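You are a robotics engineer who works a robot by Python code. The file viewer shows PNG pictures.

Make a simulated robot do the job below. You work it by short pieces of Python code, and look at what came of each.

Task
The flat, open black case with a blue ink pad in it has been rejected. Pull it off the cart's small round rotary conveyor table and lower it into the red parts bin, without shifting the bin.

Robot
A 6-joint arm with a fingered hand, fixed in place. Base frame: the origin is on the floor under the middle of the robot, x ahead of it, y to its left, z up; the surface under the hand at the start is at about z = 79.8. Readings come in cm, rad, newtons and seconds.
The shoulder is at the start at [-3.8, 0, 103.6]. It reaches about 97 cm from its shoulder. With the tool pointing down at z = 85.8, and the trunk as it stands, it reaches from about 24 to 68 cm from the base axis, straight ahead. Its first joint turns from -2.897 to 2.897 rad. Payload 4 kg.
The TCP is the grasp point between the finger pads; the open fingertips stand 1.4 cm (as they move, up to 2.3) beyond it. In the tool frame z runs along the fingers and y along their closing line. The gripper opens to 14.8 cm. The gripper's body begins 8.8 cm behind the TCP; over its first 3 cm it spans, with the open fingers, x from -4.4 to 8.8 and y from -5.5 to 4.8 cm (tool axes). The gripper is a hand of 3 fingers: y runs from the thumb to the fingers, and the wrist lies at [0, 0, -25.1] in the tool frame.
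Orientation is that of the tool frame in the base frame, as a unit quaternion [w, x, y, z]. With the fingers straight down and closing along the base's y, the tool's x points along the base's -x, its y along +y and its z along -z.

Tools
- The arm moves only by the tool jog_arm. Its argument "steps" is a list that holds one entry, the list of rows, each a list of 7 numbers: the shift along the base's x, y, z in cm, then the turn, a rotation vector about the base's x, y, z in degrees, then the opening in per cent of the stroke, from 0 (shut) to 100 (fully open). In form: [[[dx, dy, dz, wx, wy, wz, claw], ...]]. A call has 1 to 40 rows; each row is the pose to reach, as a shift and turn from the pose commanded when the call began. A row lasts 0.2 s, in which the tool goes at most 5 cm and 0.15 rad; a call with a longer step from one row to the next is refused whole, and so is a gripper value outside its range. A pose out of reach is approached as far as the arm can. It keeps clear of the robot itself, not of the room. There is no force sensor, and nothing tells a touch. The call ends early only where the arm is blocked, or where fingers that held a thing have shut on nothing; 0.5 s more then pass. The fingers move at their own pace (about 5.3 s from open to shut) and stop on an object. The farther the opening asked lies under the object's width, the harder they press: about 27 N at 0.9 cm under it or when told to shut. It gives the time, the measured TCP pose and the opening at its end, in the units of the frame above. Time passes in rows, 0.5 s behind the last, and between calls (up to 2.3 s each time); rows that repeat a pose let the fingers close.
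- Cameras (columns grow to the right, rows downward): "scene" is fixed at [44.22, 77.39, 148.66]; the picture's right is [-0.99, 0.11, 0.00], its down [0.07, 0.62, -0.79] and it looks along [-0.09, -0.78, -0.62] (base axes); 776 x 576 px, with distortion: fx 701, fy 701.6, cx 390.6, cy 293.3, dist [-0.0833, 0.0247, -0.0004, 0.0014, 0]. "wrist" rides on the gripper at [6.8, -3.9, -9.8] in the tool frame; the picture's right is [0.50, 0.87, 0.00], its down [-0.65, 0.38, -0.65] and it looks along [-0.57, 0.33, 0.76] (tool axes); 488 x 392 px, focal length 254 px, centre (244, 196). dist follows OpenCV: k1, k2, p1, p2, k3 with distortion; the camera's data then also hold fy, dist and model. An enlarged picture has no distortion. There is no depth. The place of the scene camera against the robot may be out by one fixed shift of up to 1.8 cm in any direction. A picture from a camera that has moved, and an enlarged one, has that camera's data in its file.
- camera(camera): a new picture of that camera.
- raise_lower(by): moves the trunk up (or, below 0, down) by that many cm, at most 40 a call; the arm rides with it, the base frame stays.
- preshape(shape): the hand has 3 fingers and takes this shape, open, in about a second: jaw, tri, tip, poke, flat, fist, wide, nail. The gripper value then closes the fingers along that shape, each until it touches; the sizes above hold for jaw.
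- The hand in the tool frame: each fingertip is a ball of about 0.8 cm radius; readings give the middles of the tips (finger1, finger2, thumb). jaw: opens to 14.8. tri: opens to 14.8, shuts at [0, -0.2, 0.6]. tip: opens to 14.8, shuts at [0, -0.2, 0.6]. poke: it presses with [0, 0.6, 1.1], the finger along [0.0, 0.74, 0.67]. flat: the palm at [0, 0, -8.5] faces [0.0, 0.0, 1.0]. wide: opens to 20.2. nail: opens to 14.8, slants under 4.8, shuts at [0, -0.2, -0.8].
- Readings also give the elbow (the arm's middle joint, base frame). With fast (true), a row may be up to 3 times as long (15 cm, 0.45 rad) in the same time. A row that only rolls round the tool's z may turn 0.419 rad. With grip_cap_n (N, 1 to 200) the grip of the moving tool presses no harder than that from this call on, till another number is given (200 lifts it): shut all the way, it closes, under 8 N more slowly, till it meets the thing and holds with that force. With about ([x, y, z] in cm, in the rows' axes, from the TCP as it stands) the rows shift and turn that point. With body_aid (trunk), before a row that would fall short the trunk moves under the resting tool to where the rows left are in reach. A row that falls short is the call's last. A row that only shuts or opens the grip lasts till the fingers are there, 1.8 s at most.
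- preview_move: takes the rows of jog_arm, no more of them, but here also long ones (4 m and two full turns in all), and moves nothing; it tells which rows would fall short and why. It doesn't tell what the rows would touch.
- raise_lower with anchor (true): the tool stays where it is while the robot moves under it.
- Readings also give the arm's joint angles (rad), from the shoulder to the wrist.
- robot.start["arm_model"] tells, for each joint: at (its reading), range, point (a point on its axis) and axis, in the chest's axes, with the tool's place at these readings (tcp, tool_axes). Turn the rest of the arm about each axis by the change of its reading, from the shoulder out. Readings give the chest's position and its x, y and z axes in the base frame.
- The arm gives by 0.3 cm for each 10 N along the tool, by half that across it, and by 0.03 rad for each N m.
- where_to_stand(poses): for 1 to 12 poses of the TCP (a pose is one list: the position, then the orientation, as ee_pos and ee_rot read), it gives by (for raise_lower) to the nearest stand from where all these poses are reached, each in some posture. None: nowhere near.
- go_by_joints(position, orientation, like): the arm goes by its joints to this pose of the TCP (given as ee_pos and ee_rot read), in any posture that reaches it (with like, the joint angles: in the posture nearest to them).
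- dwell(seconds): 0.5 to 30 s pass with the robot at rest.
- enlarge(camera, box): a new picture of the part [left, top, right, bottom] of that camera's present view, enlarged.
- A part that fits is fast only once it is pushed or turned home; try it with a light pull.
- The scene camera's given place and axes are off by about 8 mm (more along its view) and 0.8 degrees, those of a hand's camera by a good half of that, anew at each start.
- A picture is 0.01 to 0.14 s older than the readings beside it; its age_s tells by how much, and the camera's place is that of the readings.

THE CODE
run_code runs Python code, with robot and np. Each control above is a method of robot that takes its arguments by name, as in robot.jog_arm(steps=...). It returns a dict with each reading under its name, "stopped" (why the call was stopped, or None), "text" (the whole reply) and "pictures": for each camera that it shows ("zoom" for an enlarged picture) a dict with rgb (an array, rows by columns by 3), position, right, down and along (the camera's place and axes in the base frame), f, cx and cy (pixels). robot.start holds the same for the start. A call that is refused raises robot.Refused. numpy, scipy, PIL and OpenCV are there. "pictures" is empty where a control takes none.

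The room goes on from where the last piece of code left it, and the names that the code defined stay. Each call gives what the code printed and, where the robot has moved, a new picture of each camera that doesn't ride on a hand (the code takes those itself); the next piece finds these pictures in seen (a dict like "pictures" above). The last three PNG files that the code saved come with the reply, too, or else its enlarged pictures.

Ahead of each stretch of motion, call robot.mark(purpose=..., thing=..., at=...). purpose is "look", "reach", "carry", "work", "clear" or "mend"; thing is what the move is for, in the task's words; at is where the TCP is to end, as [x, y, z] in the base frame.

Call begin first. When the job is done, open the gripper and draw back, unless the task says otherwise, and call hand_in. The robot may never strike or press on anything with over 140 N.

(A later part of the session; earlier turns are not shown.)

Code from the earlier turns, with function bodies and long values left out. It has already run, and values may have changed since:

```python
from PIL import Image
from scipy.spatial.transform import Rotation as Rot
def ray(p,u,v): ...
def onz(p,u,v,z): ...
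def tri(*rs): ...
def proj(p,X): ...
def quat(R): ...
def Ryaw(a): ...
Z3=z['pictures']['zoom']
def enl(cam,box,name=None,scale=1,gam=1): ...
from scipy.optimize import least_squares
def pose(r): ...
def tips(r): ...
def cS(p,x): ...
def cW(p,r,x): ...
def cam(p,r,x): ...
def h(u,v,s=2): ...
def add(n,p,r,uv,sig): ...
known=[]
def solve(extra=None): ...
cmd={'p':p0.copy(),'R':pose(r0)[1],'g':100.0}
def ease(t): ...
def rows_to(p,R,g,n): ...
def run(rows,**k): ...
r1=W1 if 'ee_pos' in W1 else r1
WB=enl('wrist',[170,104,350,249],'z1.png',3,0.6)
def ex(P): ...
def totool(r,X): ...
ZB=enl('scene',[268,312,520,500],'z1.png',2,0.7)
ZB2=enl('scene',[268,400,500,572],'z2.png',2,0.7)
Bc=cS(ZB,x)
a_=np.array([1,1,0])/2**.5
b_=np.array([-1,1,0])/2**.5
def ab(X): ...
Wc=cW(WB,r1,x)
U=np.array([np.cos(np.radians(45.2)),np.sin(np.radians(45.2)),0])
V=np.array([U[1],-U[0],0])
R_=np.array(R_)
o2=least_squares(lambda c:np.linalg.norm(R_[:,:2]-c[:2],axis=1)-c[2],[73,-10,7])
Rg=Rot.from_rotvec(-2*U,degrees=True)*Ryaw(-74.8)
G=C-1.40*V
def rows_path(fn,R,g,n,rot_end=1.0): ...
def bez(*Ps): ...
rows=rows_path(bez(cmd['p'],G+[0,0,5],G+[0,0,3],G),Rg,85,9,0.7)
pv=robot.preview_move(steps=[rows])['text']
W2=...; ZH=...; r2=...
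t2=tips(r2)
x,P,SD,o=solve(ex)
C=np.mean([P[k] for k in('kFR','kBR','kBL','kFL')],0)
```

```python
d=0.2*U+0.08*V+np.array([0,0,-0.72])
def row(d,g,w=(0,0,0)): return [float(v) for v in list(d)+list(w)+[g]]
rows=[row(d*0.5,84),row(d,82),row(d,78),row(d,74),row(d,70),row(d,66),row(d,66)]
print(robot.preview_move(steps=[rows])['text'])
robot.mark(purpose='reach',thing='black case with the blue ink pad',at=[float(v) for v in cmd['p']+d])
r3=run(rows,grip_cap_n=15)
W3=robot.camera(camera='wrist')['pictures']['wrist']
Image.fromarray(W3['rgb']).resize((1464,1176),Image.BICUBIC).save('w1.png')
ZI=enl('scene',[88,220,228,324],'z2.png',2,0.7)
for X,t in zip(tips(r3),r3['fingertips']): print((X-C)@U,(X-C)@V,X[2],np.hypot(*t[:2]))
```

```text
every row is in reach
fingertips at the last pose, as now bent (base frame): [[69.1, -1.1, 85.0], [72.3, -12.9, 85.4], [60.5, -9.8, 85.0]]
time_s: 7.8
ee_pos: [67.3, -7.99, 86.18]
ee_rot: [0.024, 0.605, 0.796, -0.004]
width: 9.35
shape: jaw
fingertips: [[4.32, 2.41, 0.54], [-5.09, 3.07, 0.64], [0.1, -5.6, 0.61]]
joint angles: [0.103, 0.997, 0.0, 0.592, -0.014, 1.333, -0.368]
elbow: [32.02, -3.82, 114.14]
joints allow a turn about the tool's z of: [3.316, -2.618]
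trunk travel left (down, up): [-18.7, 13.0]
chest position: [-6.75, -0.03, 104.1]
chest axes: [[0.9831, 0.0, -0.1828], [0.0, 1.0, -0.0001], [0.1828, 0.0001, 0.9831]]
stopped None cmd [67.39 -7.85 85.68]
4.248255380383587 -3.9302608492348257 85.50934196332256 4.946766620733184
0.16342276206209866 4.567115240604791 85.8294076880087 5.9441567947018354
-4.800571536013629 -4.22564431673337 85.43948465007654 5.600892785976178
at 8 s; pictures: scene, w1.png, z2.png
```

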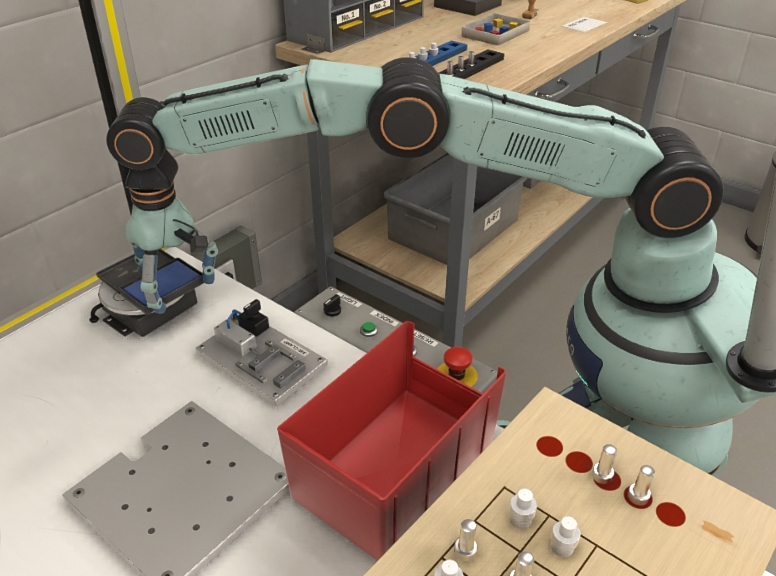

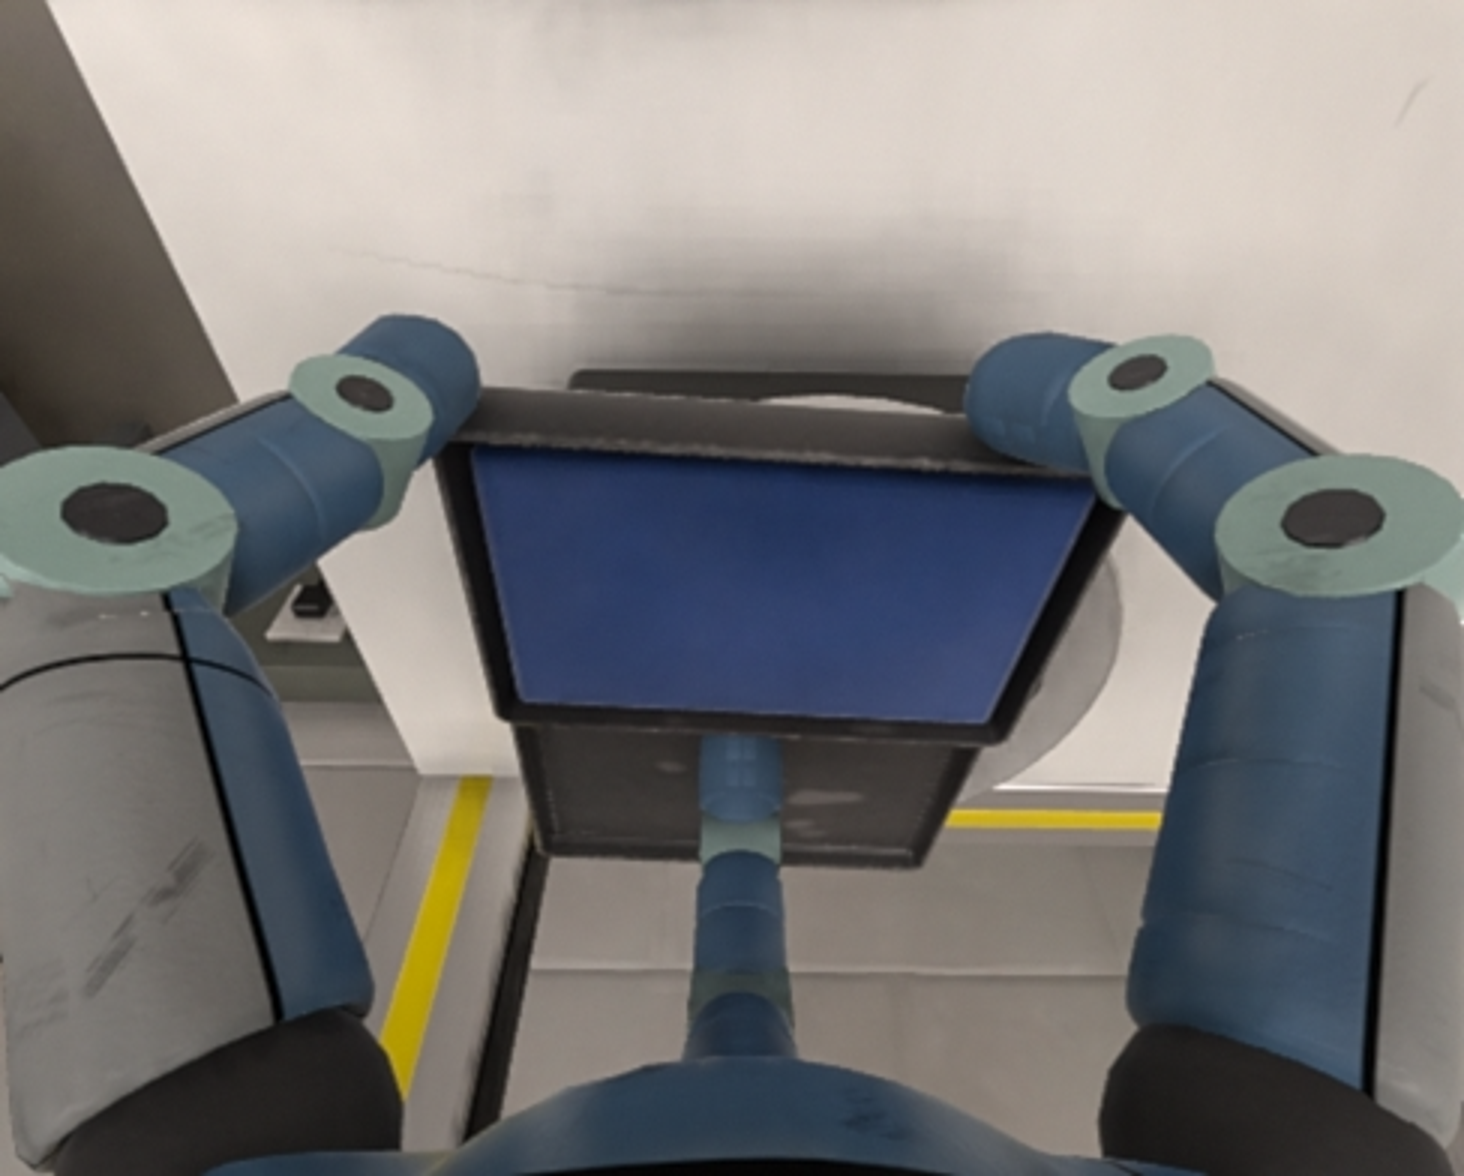

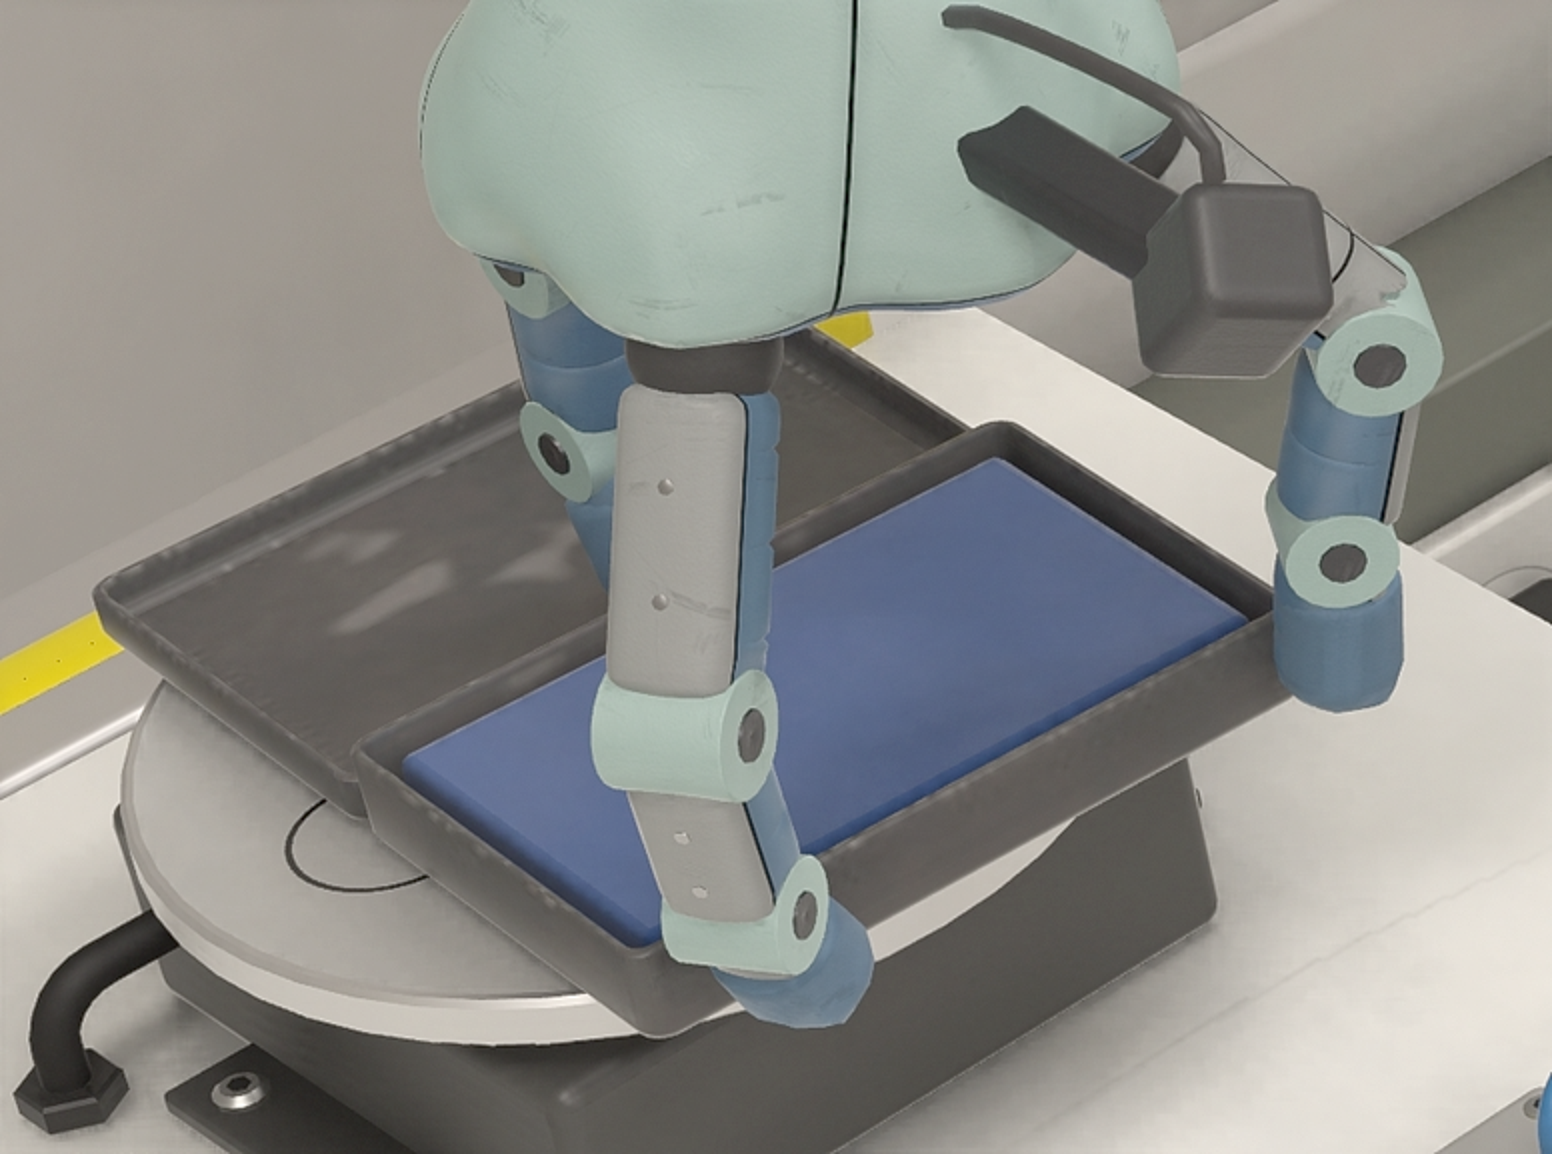

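```python
WC=enl('wrist',[200,215,295,291],'z1.png',2,0.6)
Wc=cW(WC,r3,x); t3=tips(r3)
print(proj(Wc,t3[1])*2)
for n,a,b in [('kBR',(998,422),(499,715)),('kBL',(355,748),(1000,741)),('lL',(95,592),(918,865)),('blR',(998,458),(521,700)),('blL',(404,760),(985,721))]:
    X,e=tri(ray(cS(ZI,x),*h(*a)),ray(cW(W3,r3,x),*h(*b,3))); print(n,X,X-P[n],e[0])
```

```text
[462.94 348.97]
kBR [ 67.28 -14.9   85.89] [0.33 0.45 0.16] 0.006076581872750047
kBL [75.18 -7.6  85.97] [ 0.63 -0.03  0.21] 0.026096181803263396
lL [ 80.04 -12.94  85.17] [ 0.35 -0.26  0.13] 0.00033094299348237127
blR [ 67.19 -13.92  85.99] [0.18 0.91 0.55] 0.06695248760700105
blL [74.56 -7.54 85.78] [0.6  0.02 0.21] 0.05029445342826003
at 8 s; pictures: z1.png
```

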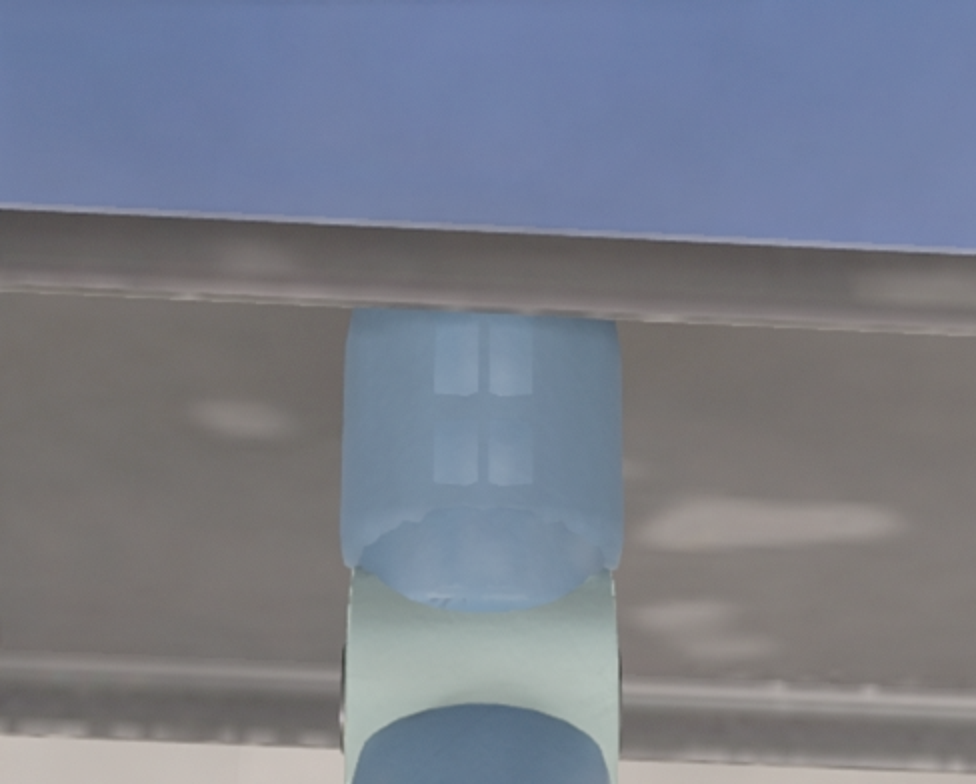

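```python
T=cmd['p']+np.array([-0.6,0.4,3.2])
rows=rows_path(bez(cmd['p'],cmd['p']+[0,0,2],T),cmd['R'],66,6)
print(robot.preview_move(steps=[rows])['text'])
robot.mark(purpose='carry',thing='black case with the blue ink pad',at=[float(v) for v in T])
r4=run(rows)
W4=robot.camera(camera='wrist')['pictures']['wrist']
Image.fromarray(W4['rgb']).resize((1464,1176),Image.BICUBIC).save('w1.png')
ZJ=enl('scene',[85,210,230,318],'z2.png',2,0.7)
```

```text
every row is in reach
fingertips at the last pose, as now bent (base frame): [[67.9, -2.7, 88.2], [71.0, -11.6, 88.6], [61.3, -9.0, 88.2]]
time_s: 9.3
ee_pos: [66.74, -7.49, 88.81]
ee_rot: [0.018, 0.605, 0.796, -0.003]
width: 9.69
shape: jaw
fingertips: [[4.91, 2.81, 0.57], [-4.92, 2.88, 0.53], [0.1, -5.6, 0.61]]
joint angles: [0.101, 0.949, 0.0, 0.607, -0.007, 1.375, -0.367]
elbow: [31.73, -3.28, 115.95]
joints allow a turn about the tool's z of: [3.316, -2.618]
trunk travel left (down, up): [-18.7, 13.0]
chest position: [-6.74, 0.03, 104.19]
chest axes: [[0.983, 0.0, -0.1835], [0.0, 1.0, 0.0001], [0.1835, -0.0001, 0.983]]
stopped None cmd [66.79 -7.45 88.88]
at 9 s; pictures: scene, w1.png, z2.png
```

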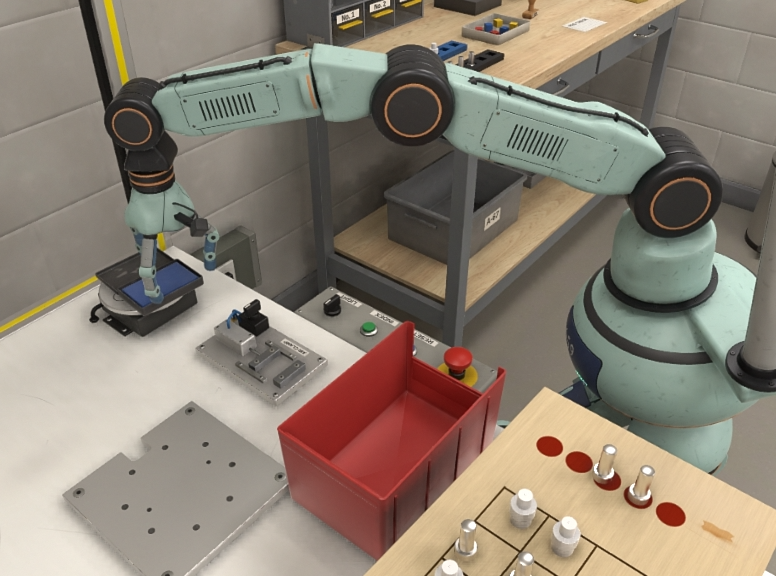

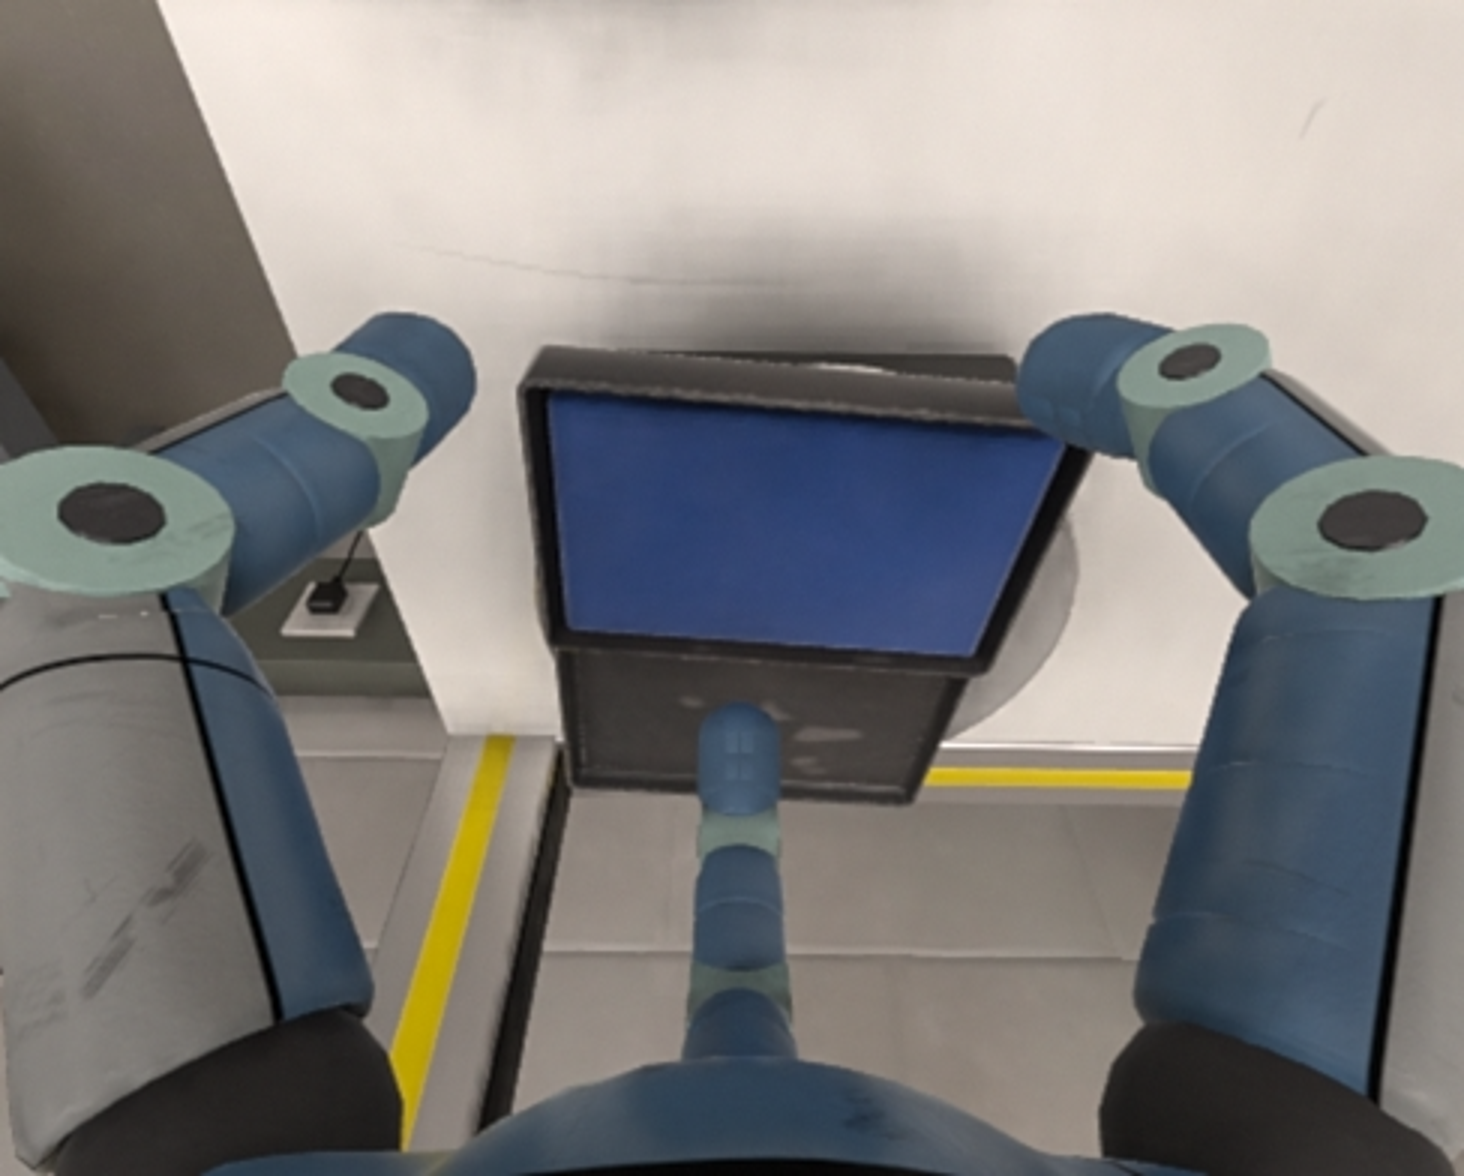

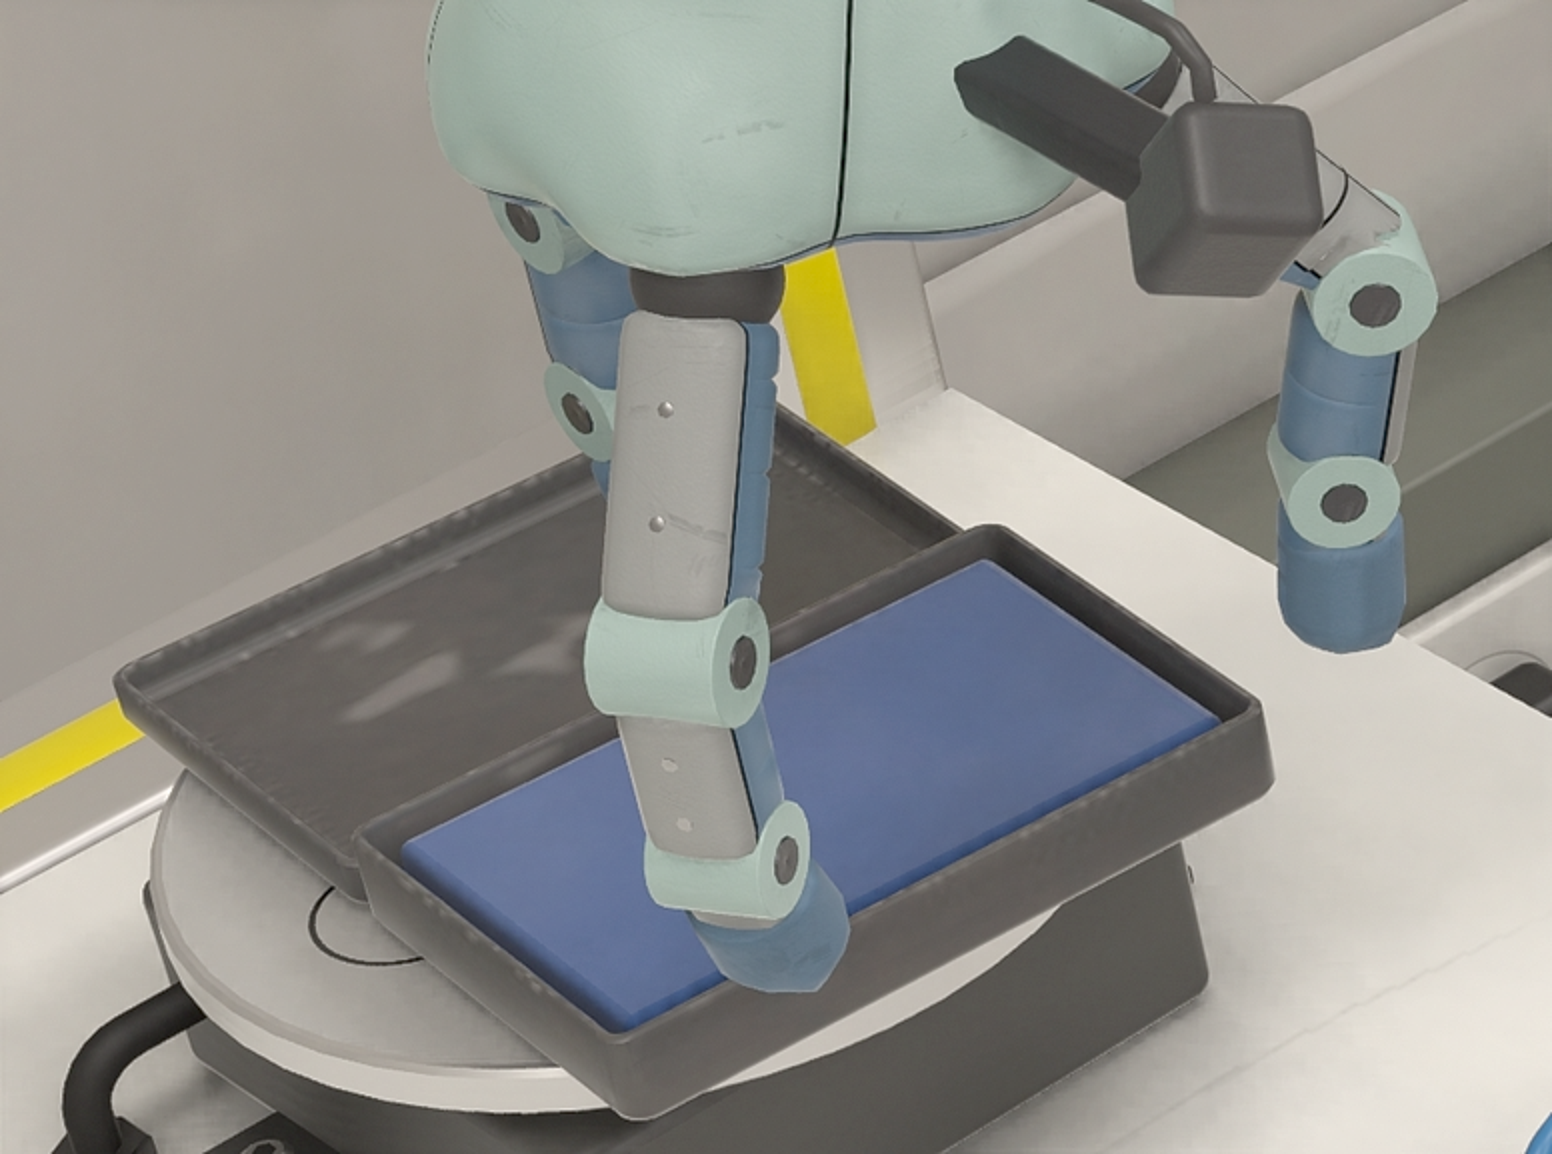

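```python
Q={}
for n,a,b in [('kFR',(1261,703),(521,385)),('kBR',(995,525),(552,644)),('kBL',(354,832),(984,674)),('kFL',(622,1040),(1095,428)),('lL',(115,677),(911,802)),('blR',(988,559),(570,629)),('blL',(403,848),(974,656))]:
    X,e=tri(ray(cS(ZJ,x),*h(*a)),ray(cW(W4,r4,x),*h(*b,3))); Q[n]=X; print(n,X,e[0],onz(cS(ZJ,x),*h(*a),85.77),onz(cW(W4,r4,x),*h(*b,3),85.77))
for n,a,b,ang in [('f1 mid',(743,661),(1372,521),30),('f1 dist',(786,859),(1189,360),30),('th mid',(1375,304),(112,513),-90),('th dist',(1344,502),(360,391),-90)]:
    X,e=tri(ray(cS(ZJ,x),*h(*a)),ray(cW(W4,r4,x),*h(*b,3))); t=totool(r4,X); Rz=Rot.from_euler('z',-ang,degrees=True); print(n,Rz.apply(t),e[0])
    o_,d_=ray(cW(W4,r4,x),*h(*b,3)); o1=Rz.apply(totool(r4,o_)); d1=Rz.apply(totool(r4,o_+d_))-o1
    for off in (0.8,0.95): 
        sg=-1 if ang==30 else 1; print('   ',o1+d1*(sg*off-o1[1])/d1[1])
# camera cube: corners on planes +-1.1 of its symmetry plane
Rz=Rot.from_euler('z',30,degrees=True)
for n,a in [('a',(1137,292)),('b',(1265,297)),('c',(1322,228)),('d',(1308,106)),('e',(1190,100)),('f',(1127,195)),('g',(1198,218))]:
    o_,d_=ray(cS(ZJ,x),*h(*a)); o1=Rz.apply(totool(r4,o_)); d1=Rz.apply(totool(r4,o_+d_))-o1
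    print(n,[o1+d1*(s_-o1[1])/d1[1] for s_ in (1.05,-1.05)])
WD=enl('wrist',[160,105,375,278],'z1.png',3,0.6)
```

```text
kFR [62.79 -9.35 85.93] 0.046009598503327094 [62.79 -9.58 85.77] [62.86 -9.44 85.77]
kBR [ 67.22 -14.28  86.1 ] 0.0310351384468369 [ 67.31 -14.73  85.77] [ 67.42 -14.63  85.77]
kBL [75.48 -7.57 85.86] 0.02893775894522756 [75.55 -7.74 85.77] [75.54 -7.59 85.77]
kFL [70.86 -2.31 85.82] 1.7103724301456047e-05 [70.88 -2.38 85.77] [70.9  -2.32 85.77]
lL [ 80.19 -12.96  85.08] 0.05949954937730347 [ 79.85 -12.05  85.77] [ 79.11 -12.32  85.77]
blR [ 67.34 -13.84  85.79] 0.04808104467702721 [ 67.3  -13.81  85.77] [ 67.41 -13.89  85.77]
blL [74.84 -7.42 85.69] 0.03351550359084591 [74.77 -7.27 85.77] [74.8  -7.41 85.77]
f1 mid [ 6.63 -0.79 -4.59] 0.018049387644989128
    [ 6.62 -0.8  -4.62]
    [ 6.54 -0.95 -4.76]
f1 dist [ 6.57 -0.74 -1.16] 0.005896473047982075
    [ 6.54 -0.8  -1.26]
    [ 6.47 -0.95 -1.48]
th mid [ 6.78  0.56 -4.56] 0.006529666620071448
    [ 6.66  0.8  -4.77]
    [ 6.59  0.95 -4.9 ]
th dist [ 5.89  0.63 -1.34] 0.026151337365856498
    [ 5.82  0.8  -1.58]
    [ 5.77  0.95 -1.79]
a [array([  8.  ,   1.05, -10.04]), array([ 4.9 , -1.05, -7.57])]
b [array([ 10.72,   1.05, -11.17]), array([ 7.75, -1.05, -8.76])]
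c [array([ 12.13,   1.05, -12.83]), array([  9.22,  -1.05, -10.5 ])]
d [array([ 12.23,   1.05, -14.67]), array([  9.33,  -1.05, -12.41])]
e [array([  9.84,   1.05, -13.74]), array([  6.82,  -1.05, -11.45])]
f [array([  8.16,   1.05, -11.6 ]), array([ 5.06, -1.05, -9.21])]
g [array([  9.59,   1.05, -11.87]), array([ 6.56, -1.05, -9.49])]
at 9 s; pictures: z1.png
```

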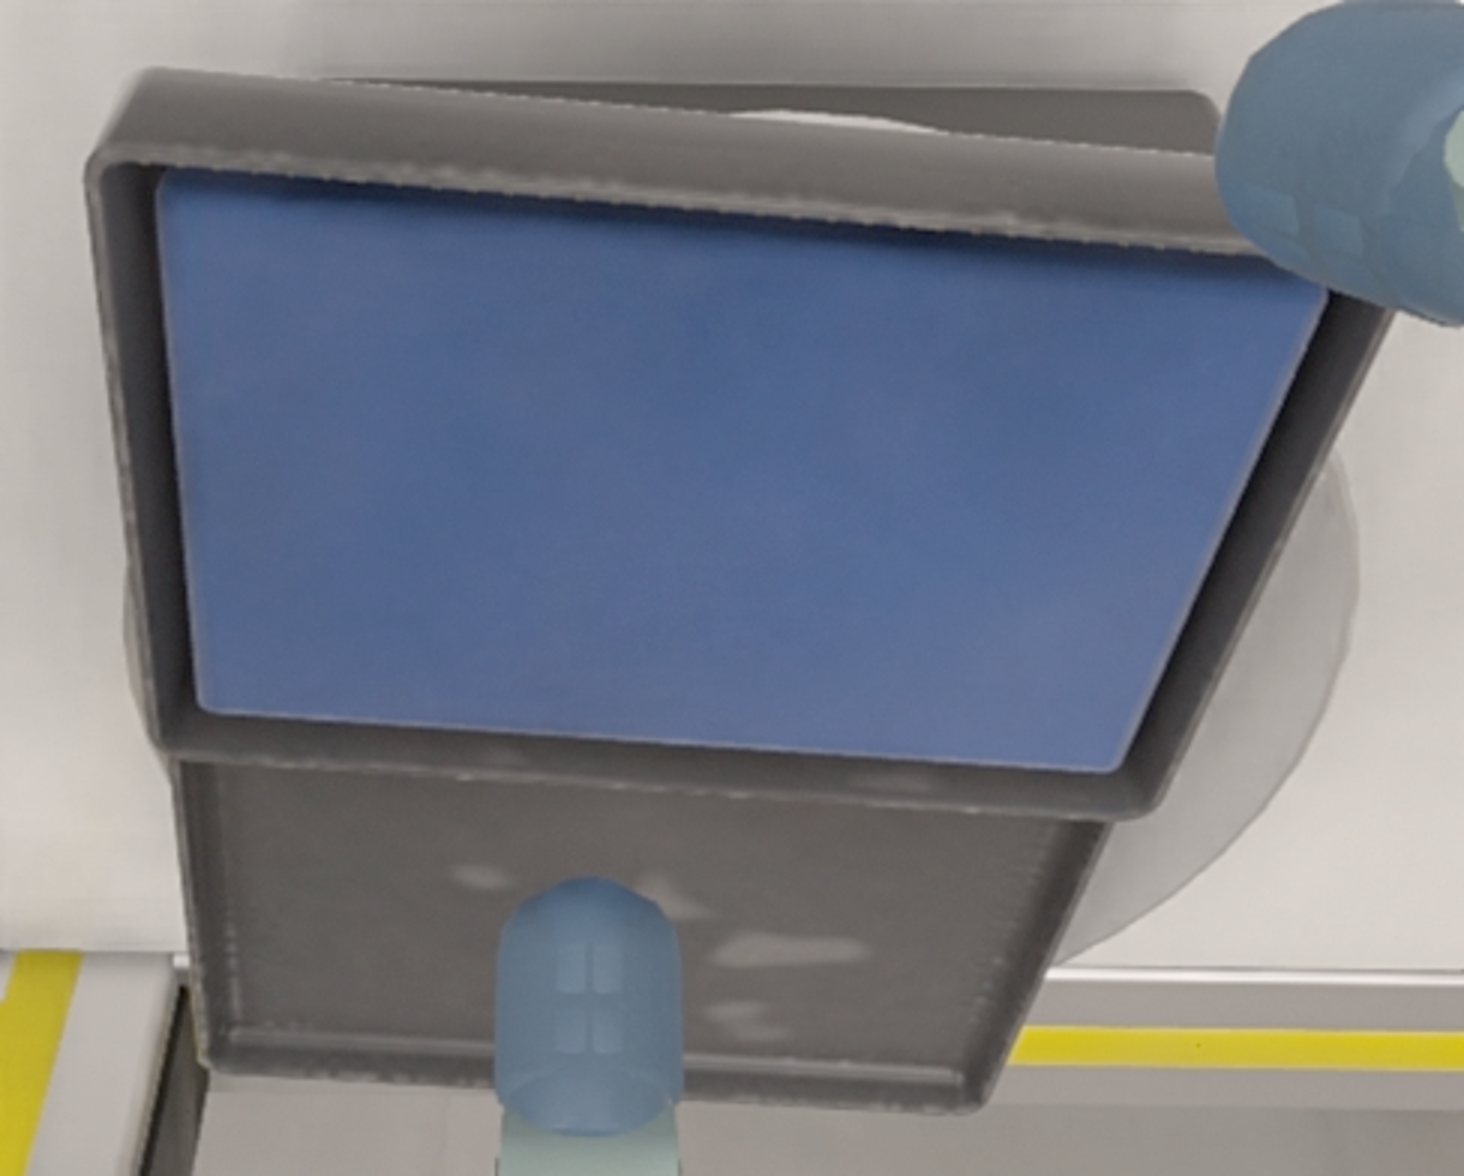

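```python
Wc=cW(WD,r4,x)
E={k:[onz(Wc,*h(*uv,3),85.8) for uv in v_] for k,v_ in {'R':[(88,210),(146,720)],'L':[(1385,335),(1170,785)],'F':[(200,153),(1200,234)],'B':[(220,762),(1080,818)]}.items()}
for k,(a,b) in E.items(): print(k,np.degrees(np.arctan2(*(b-a)[[1,0]])))
ang=41.1
U=np.array([np.cos(np.radians(ang)),np.sin(np.radians(ang)),0]);V=np.array([U[1],-U[0],0])
cu=np.mean([X@U for X in E['R']+E['L']]);cv_=np.mean([X@V for X in E['F']+E['B']]);C=cu*U+cv_*V+[0,0,85.85];print(C)
Rg=Rot.from_rotvec(-4*U,degrees=True)*Ryaw(ang)
G=C-1.48*V;G[2]=86.4
n=14;w=(Rg*cmd['R'].inv()).as_rotvec(degrees=True);dp=G-cmd['p'];rows=[]
for i in range(1,n+1):
    e=ease(min(1,i/11)); ez=ease(max(0,(i-8)/6))
    rows.append(row([dp[0]*e,dp[1]*e,dp[2]*ez],66+17*e,w*e))
try: print(robot.preview_move(steps=[rows])['text'])
except Exception as e_: print(e_)
print(G,w,np.array(rows))
```

```text
R -49.257779933429084
L -49.280467260864796
F 41.16856783497224
B 41.280882814842684
[69.23 -8.49 85.85]
every row is in reach
fingertips at the last pose, as now bent (base frame): [[62.7, -8.6, 85.7], [70.1, -2.1, 85.7], [71.9, -11.7, 86.3]]
[68.26 -7.38 86.4 ] [ -5.11   3.71 115.74] [[  0.03   0.    -0.    -0.12   0.09   2.7   66.4 ]
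 [  0.13   0.01  -0.    -0.45   0.32  10.09  67.48]
 [  0.27   0.01  -0.    -0.93   0.68  21.13  69.1 ]
 [  0.44   0.02  -0.    -1.54   1.11  34.78  71.11]
 [  0.63   0.03  -0.    -2.21   1.6   50.    73.34]
 [  0.83   0.04  -0.    -2.9    2.1   65.74  75.66]
 [  1.02   0.05  -0.    -3.57   2.59  80.96  77.89]
 [  1.2    0.06  -0.    -4.18   3.03  94.61  79.9 ]
 [  1.33   0.06  -0.18  -4.66   3.38 105.66  81.52]
 [  1.43   0.07  -0.64  -4.99   3.62 113.05  82.6 ]
 [  1.46   0.07  -1.24  -5.11   3.71 115.74  83.  ]
 [  1.46   0.07  -1.84  -5.11   3.71 115.74  83.  ]
 [  1.46   0.07  -2.3   -5.11   3.71 115.74  83.  ]
 [  1.46   0.07  -2.48  -5.11   3.71 115.74  83.  ]]
at 9 s; pictures: scene
```

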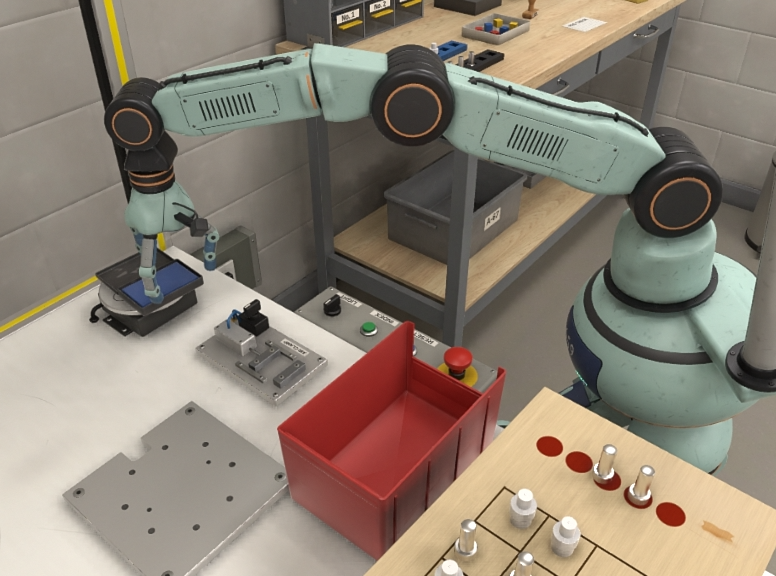

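```python
def trap(n,k=3):
    v=np.array([min(1,(i+1)/k,(n-i)/k) for i in range(n)]); return np.cumsum(v)/v.sum()
es=list(trap(16))+[1,1,1];rows=[]
for i,e in enumerate(es,1):
    ez=ease(max(0,(i-13)/6)); rows.append(row([dp[0]*e,dp[1]*e,dp[2]*ez],66+17*e,w*e))
pv=robot.preview_move(steps=[rows])['text'];print(pv)
if pv.startswith('every'):
    robot.mark(purpose='mend',thing='black case with the blue ink pad',at=[float(G[0]),float(G[1]),86.0])
    r5=run(rows)
    W5=robot.camera(camera='wrist')['pictures']['wrist']
    Image.fromarray(W5['rgb']).resize((1464,1176),Image.BICUBIC).save('w1.png')
    ZK=enl('scene',[85,215,230,323],'z2.png',2,0.7)
    for X in tips(r5): print((X-C)@U,(X-C)@V,X[2])
```

```text
every row is in reach
fingertips at the last pose, as now bent (base frame): [[62.7, -8.6, 85.7], [70.1, -2.1, 85.7], [71.9, -11.7, 86.3]]
time_s: 13.4
ee_pos: [68.26, -7.4, 86.26]
ee_rot: [0.012, -0.352, 0.936, -0.031]
width: 12.23
shape: jaw
fingertips: [[5.89, 3.41, 0.67], [-5.92, 3.34, 0.56], [-0.03, -6.95, 0.66]]
joint angles: [0.091, 1.038, 0.0, 0.501, -0.03, 1.37, -2.374]
elbow: [32.59, -3.02, 112.78]
joints allow a turn about the tool's z of: [5.236, -0.524]
trunk travel left (down, up): [-18.7, 13.0]
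chest position: [-6.72, 0.03, 104.19]
chest axes: [[0.983, 0.0, -0.1837], [0.0, 1.0, 0.0001], [0.1837, -0.0001, 0.983]]
stopped None cmd [68.26 -7.38 86.4 ]
-5.907469909417932 -4.806782630849827 85.36126704990986
5.902560018835227 -4.769101021352415 85.48322273887355
0.033827062597058866 5.5172019726785315 86.06300218258825
at 13 s; pictures: scene, w1.png, z2.png
```

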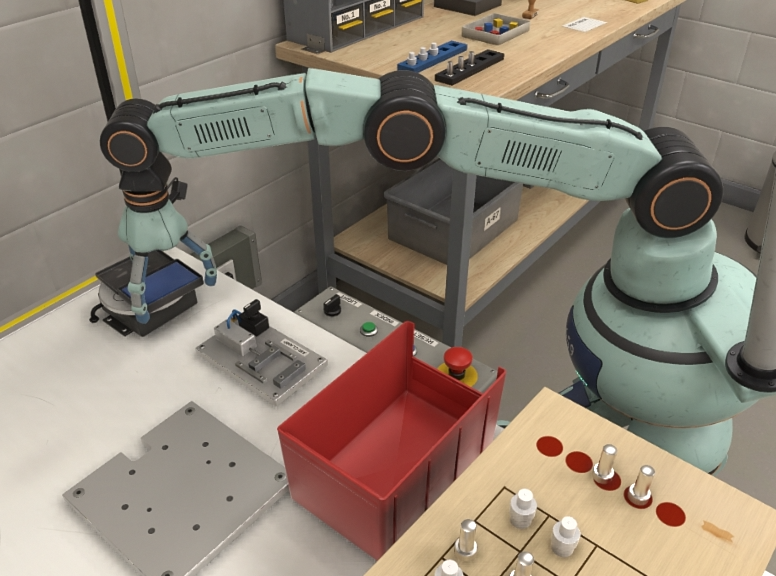

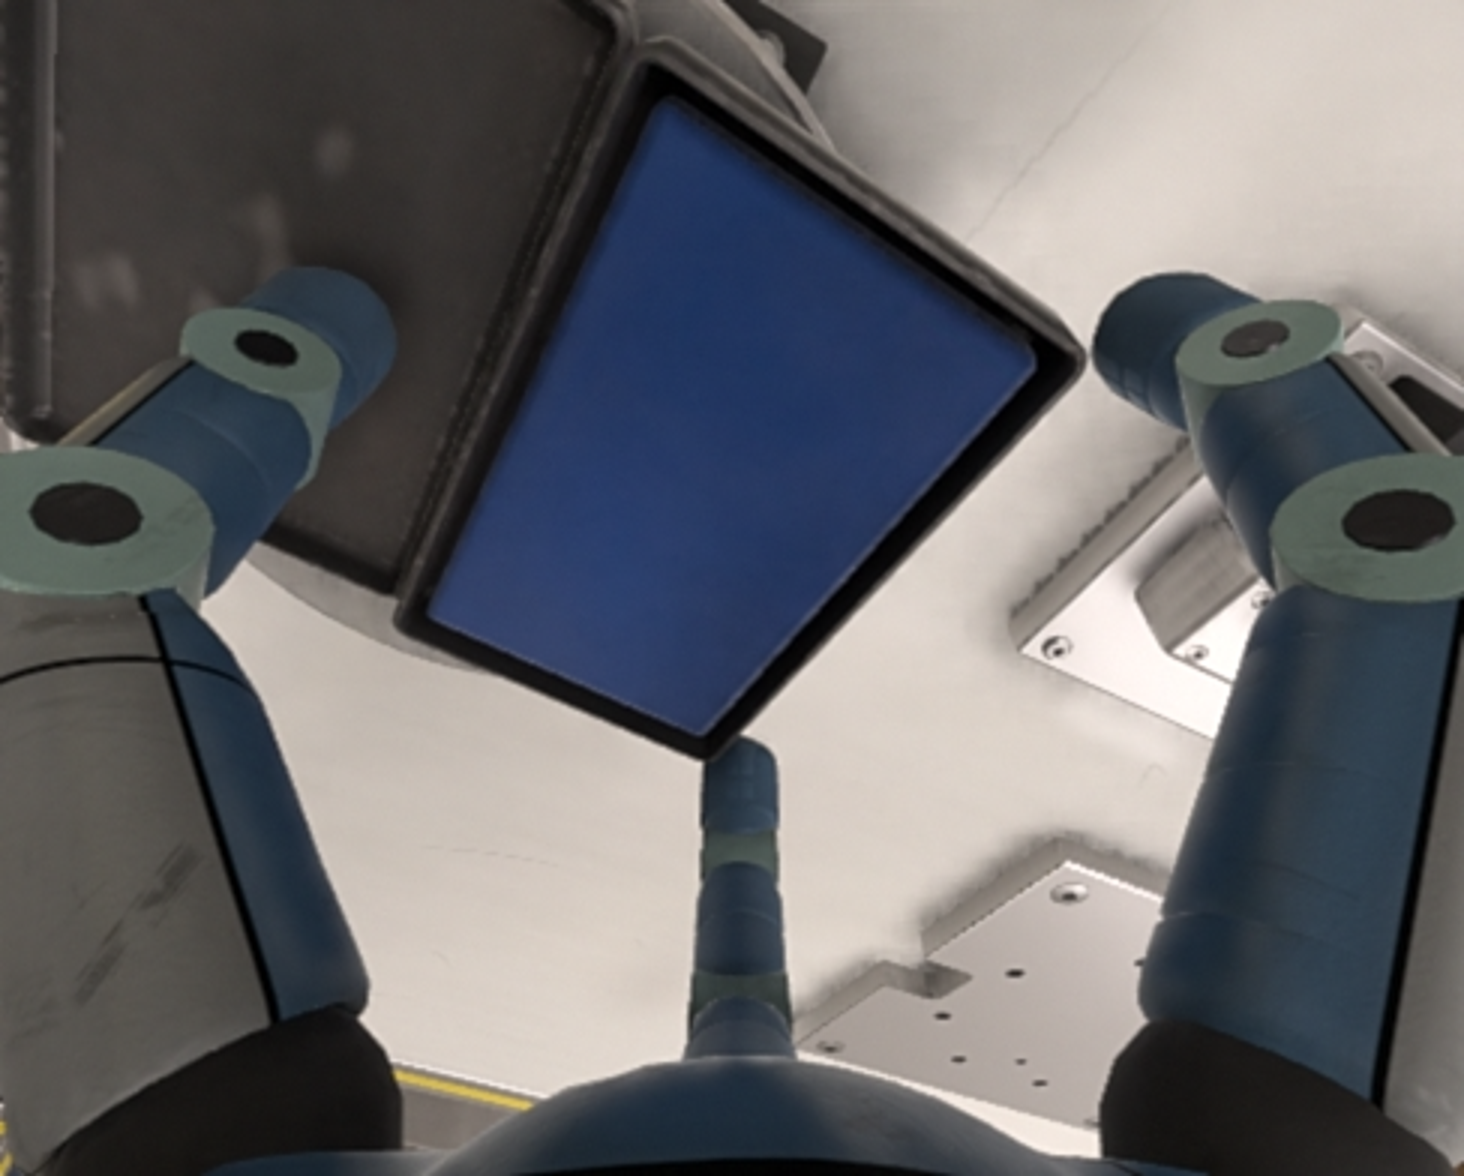

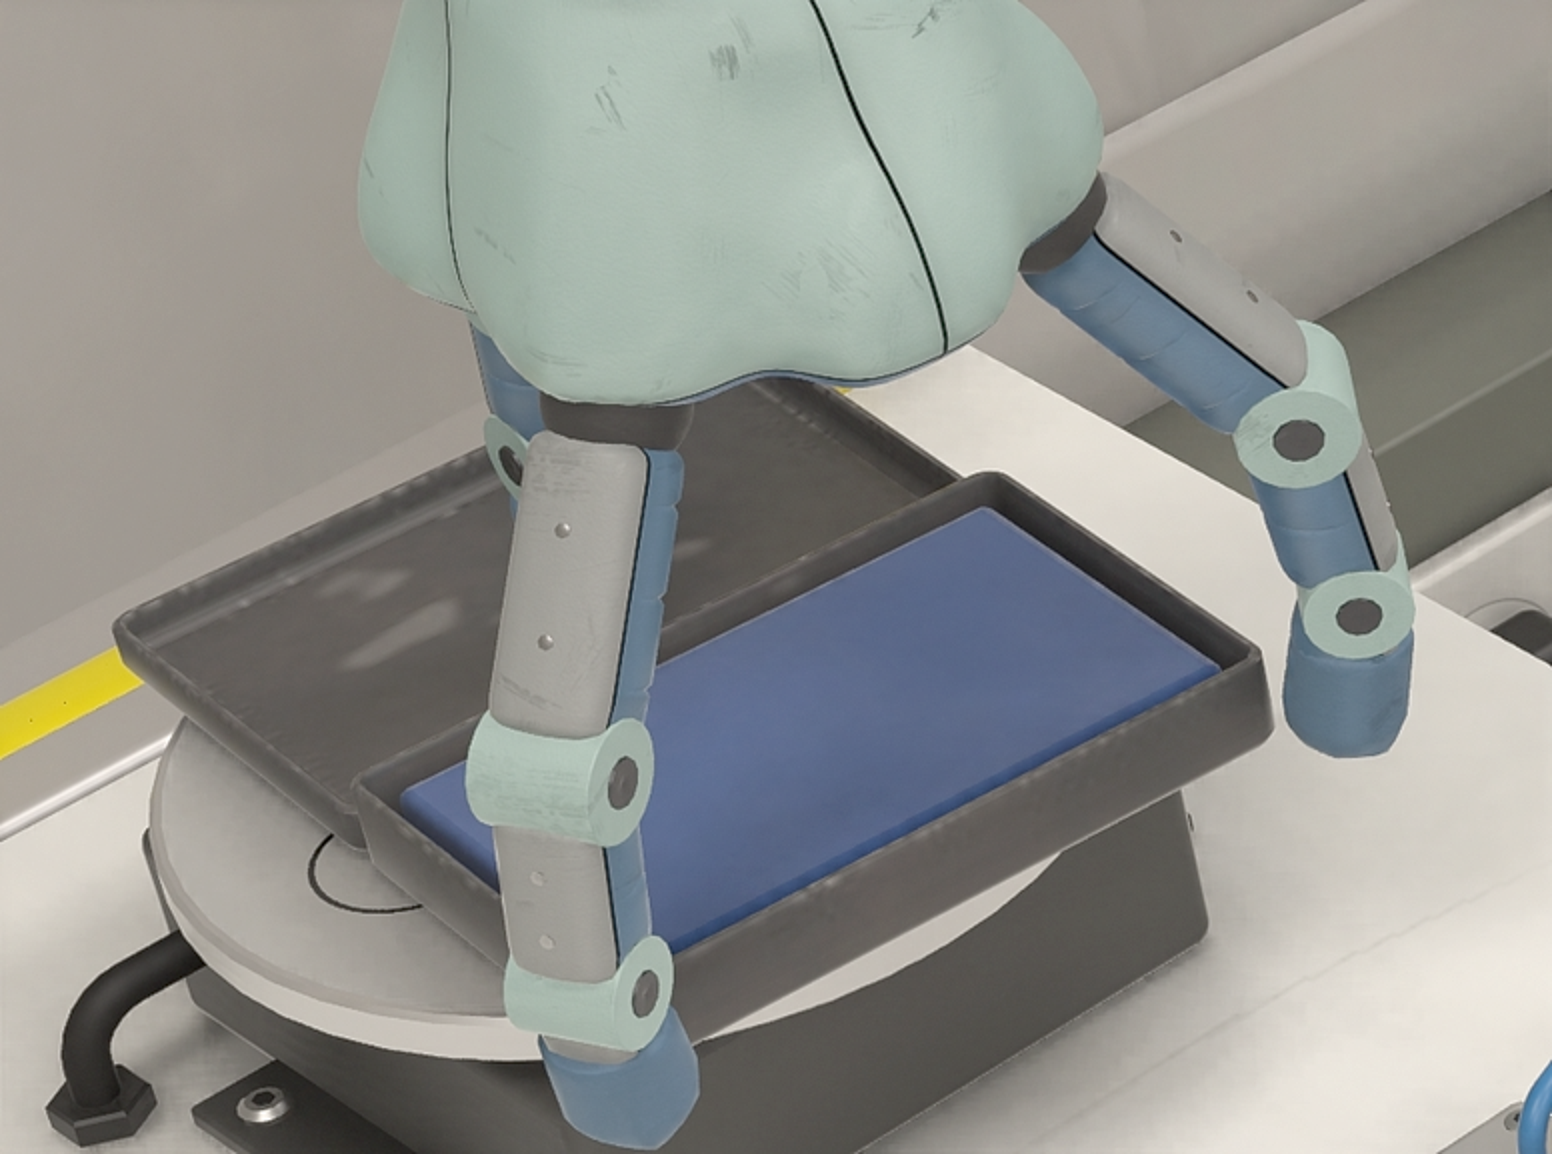

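```python
for n,b in [('c3',(1057,648)),('p1',(1069,893)),('p12',(942,1015)),('p5',(1015,972))]: print(n,proj(cW(W5,r5,x),P[n])*3+1,b)
for n in ['p%d'%i for i in range(1,13)]: print(n,proj(cW(W5,r5,x),P[n])*3+1)
Wc=cW(W5,r5,x)
for n,uv in [('kFR',(1084,360)),('kFL',(708,759)),('kBL',(402,630)),('kBR',(648,55))]:
    X=onz(Wc,*h(*uv,3),85.8)-C; print(n,X@U,X@V)
WE=enl('wrist',[90,0,290,161],'z1.png',3,0.55)
```

```text
c3 [1050.46  643.49] (1057, 648)
p1 [1062.87  891.04] (1069, 893)
p12 [1010.65  972.1 ] (942, 1015)
p5 [1140.11  961.84] (1015, 972)
p1 [1062.87  891.04]
p2 [1386.88 1011.05]
p3 [ 825.27 1045.19]
p4 [1094.36 1122.78]
p5 [1140.11  961.84]
p6 [1233.14  995.05]
p7 [1226.68 1044.78]
p8 [1143.29 1078.84]
p9 [1036.57 1083.66]
p10 [ 954.88 1059.22]
p11 [ 938.25 1015.02]
p12 [1010.65  972.1 ]
kFR -5.363188945334539 -4.0877613272787965
kFL 5.4487890864288255 -3.9882840341288377
kBL 5.521935360518905 2.9386356264900972
kBR -5.3741354682394435 2.8761630411325174
at 13 s; pictures: z1.png
```

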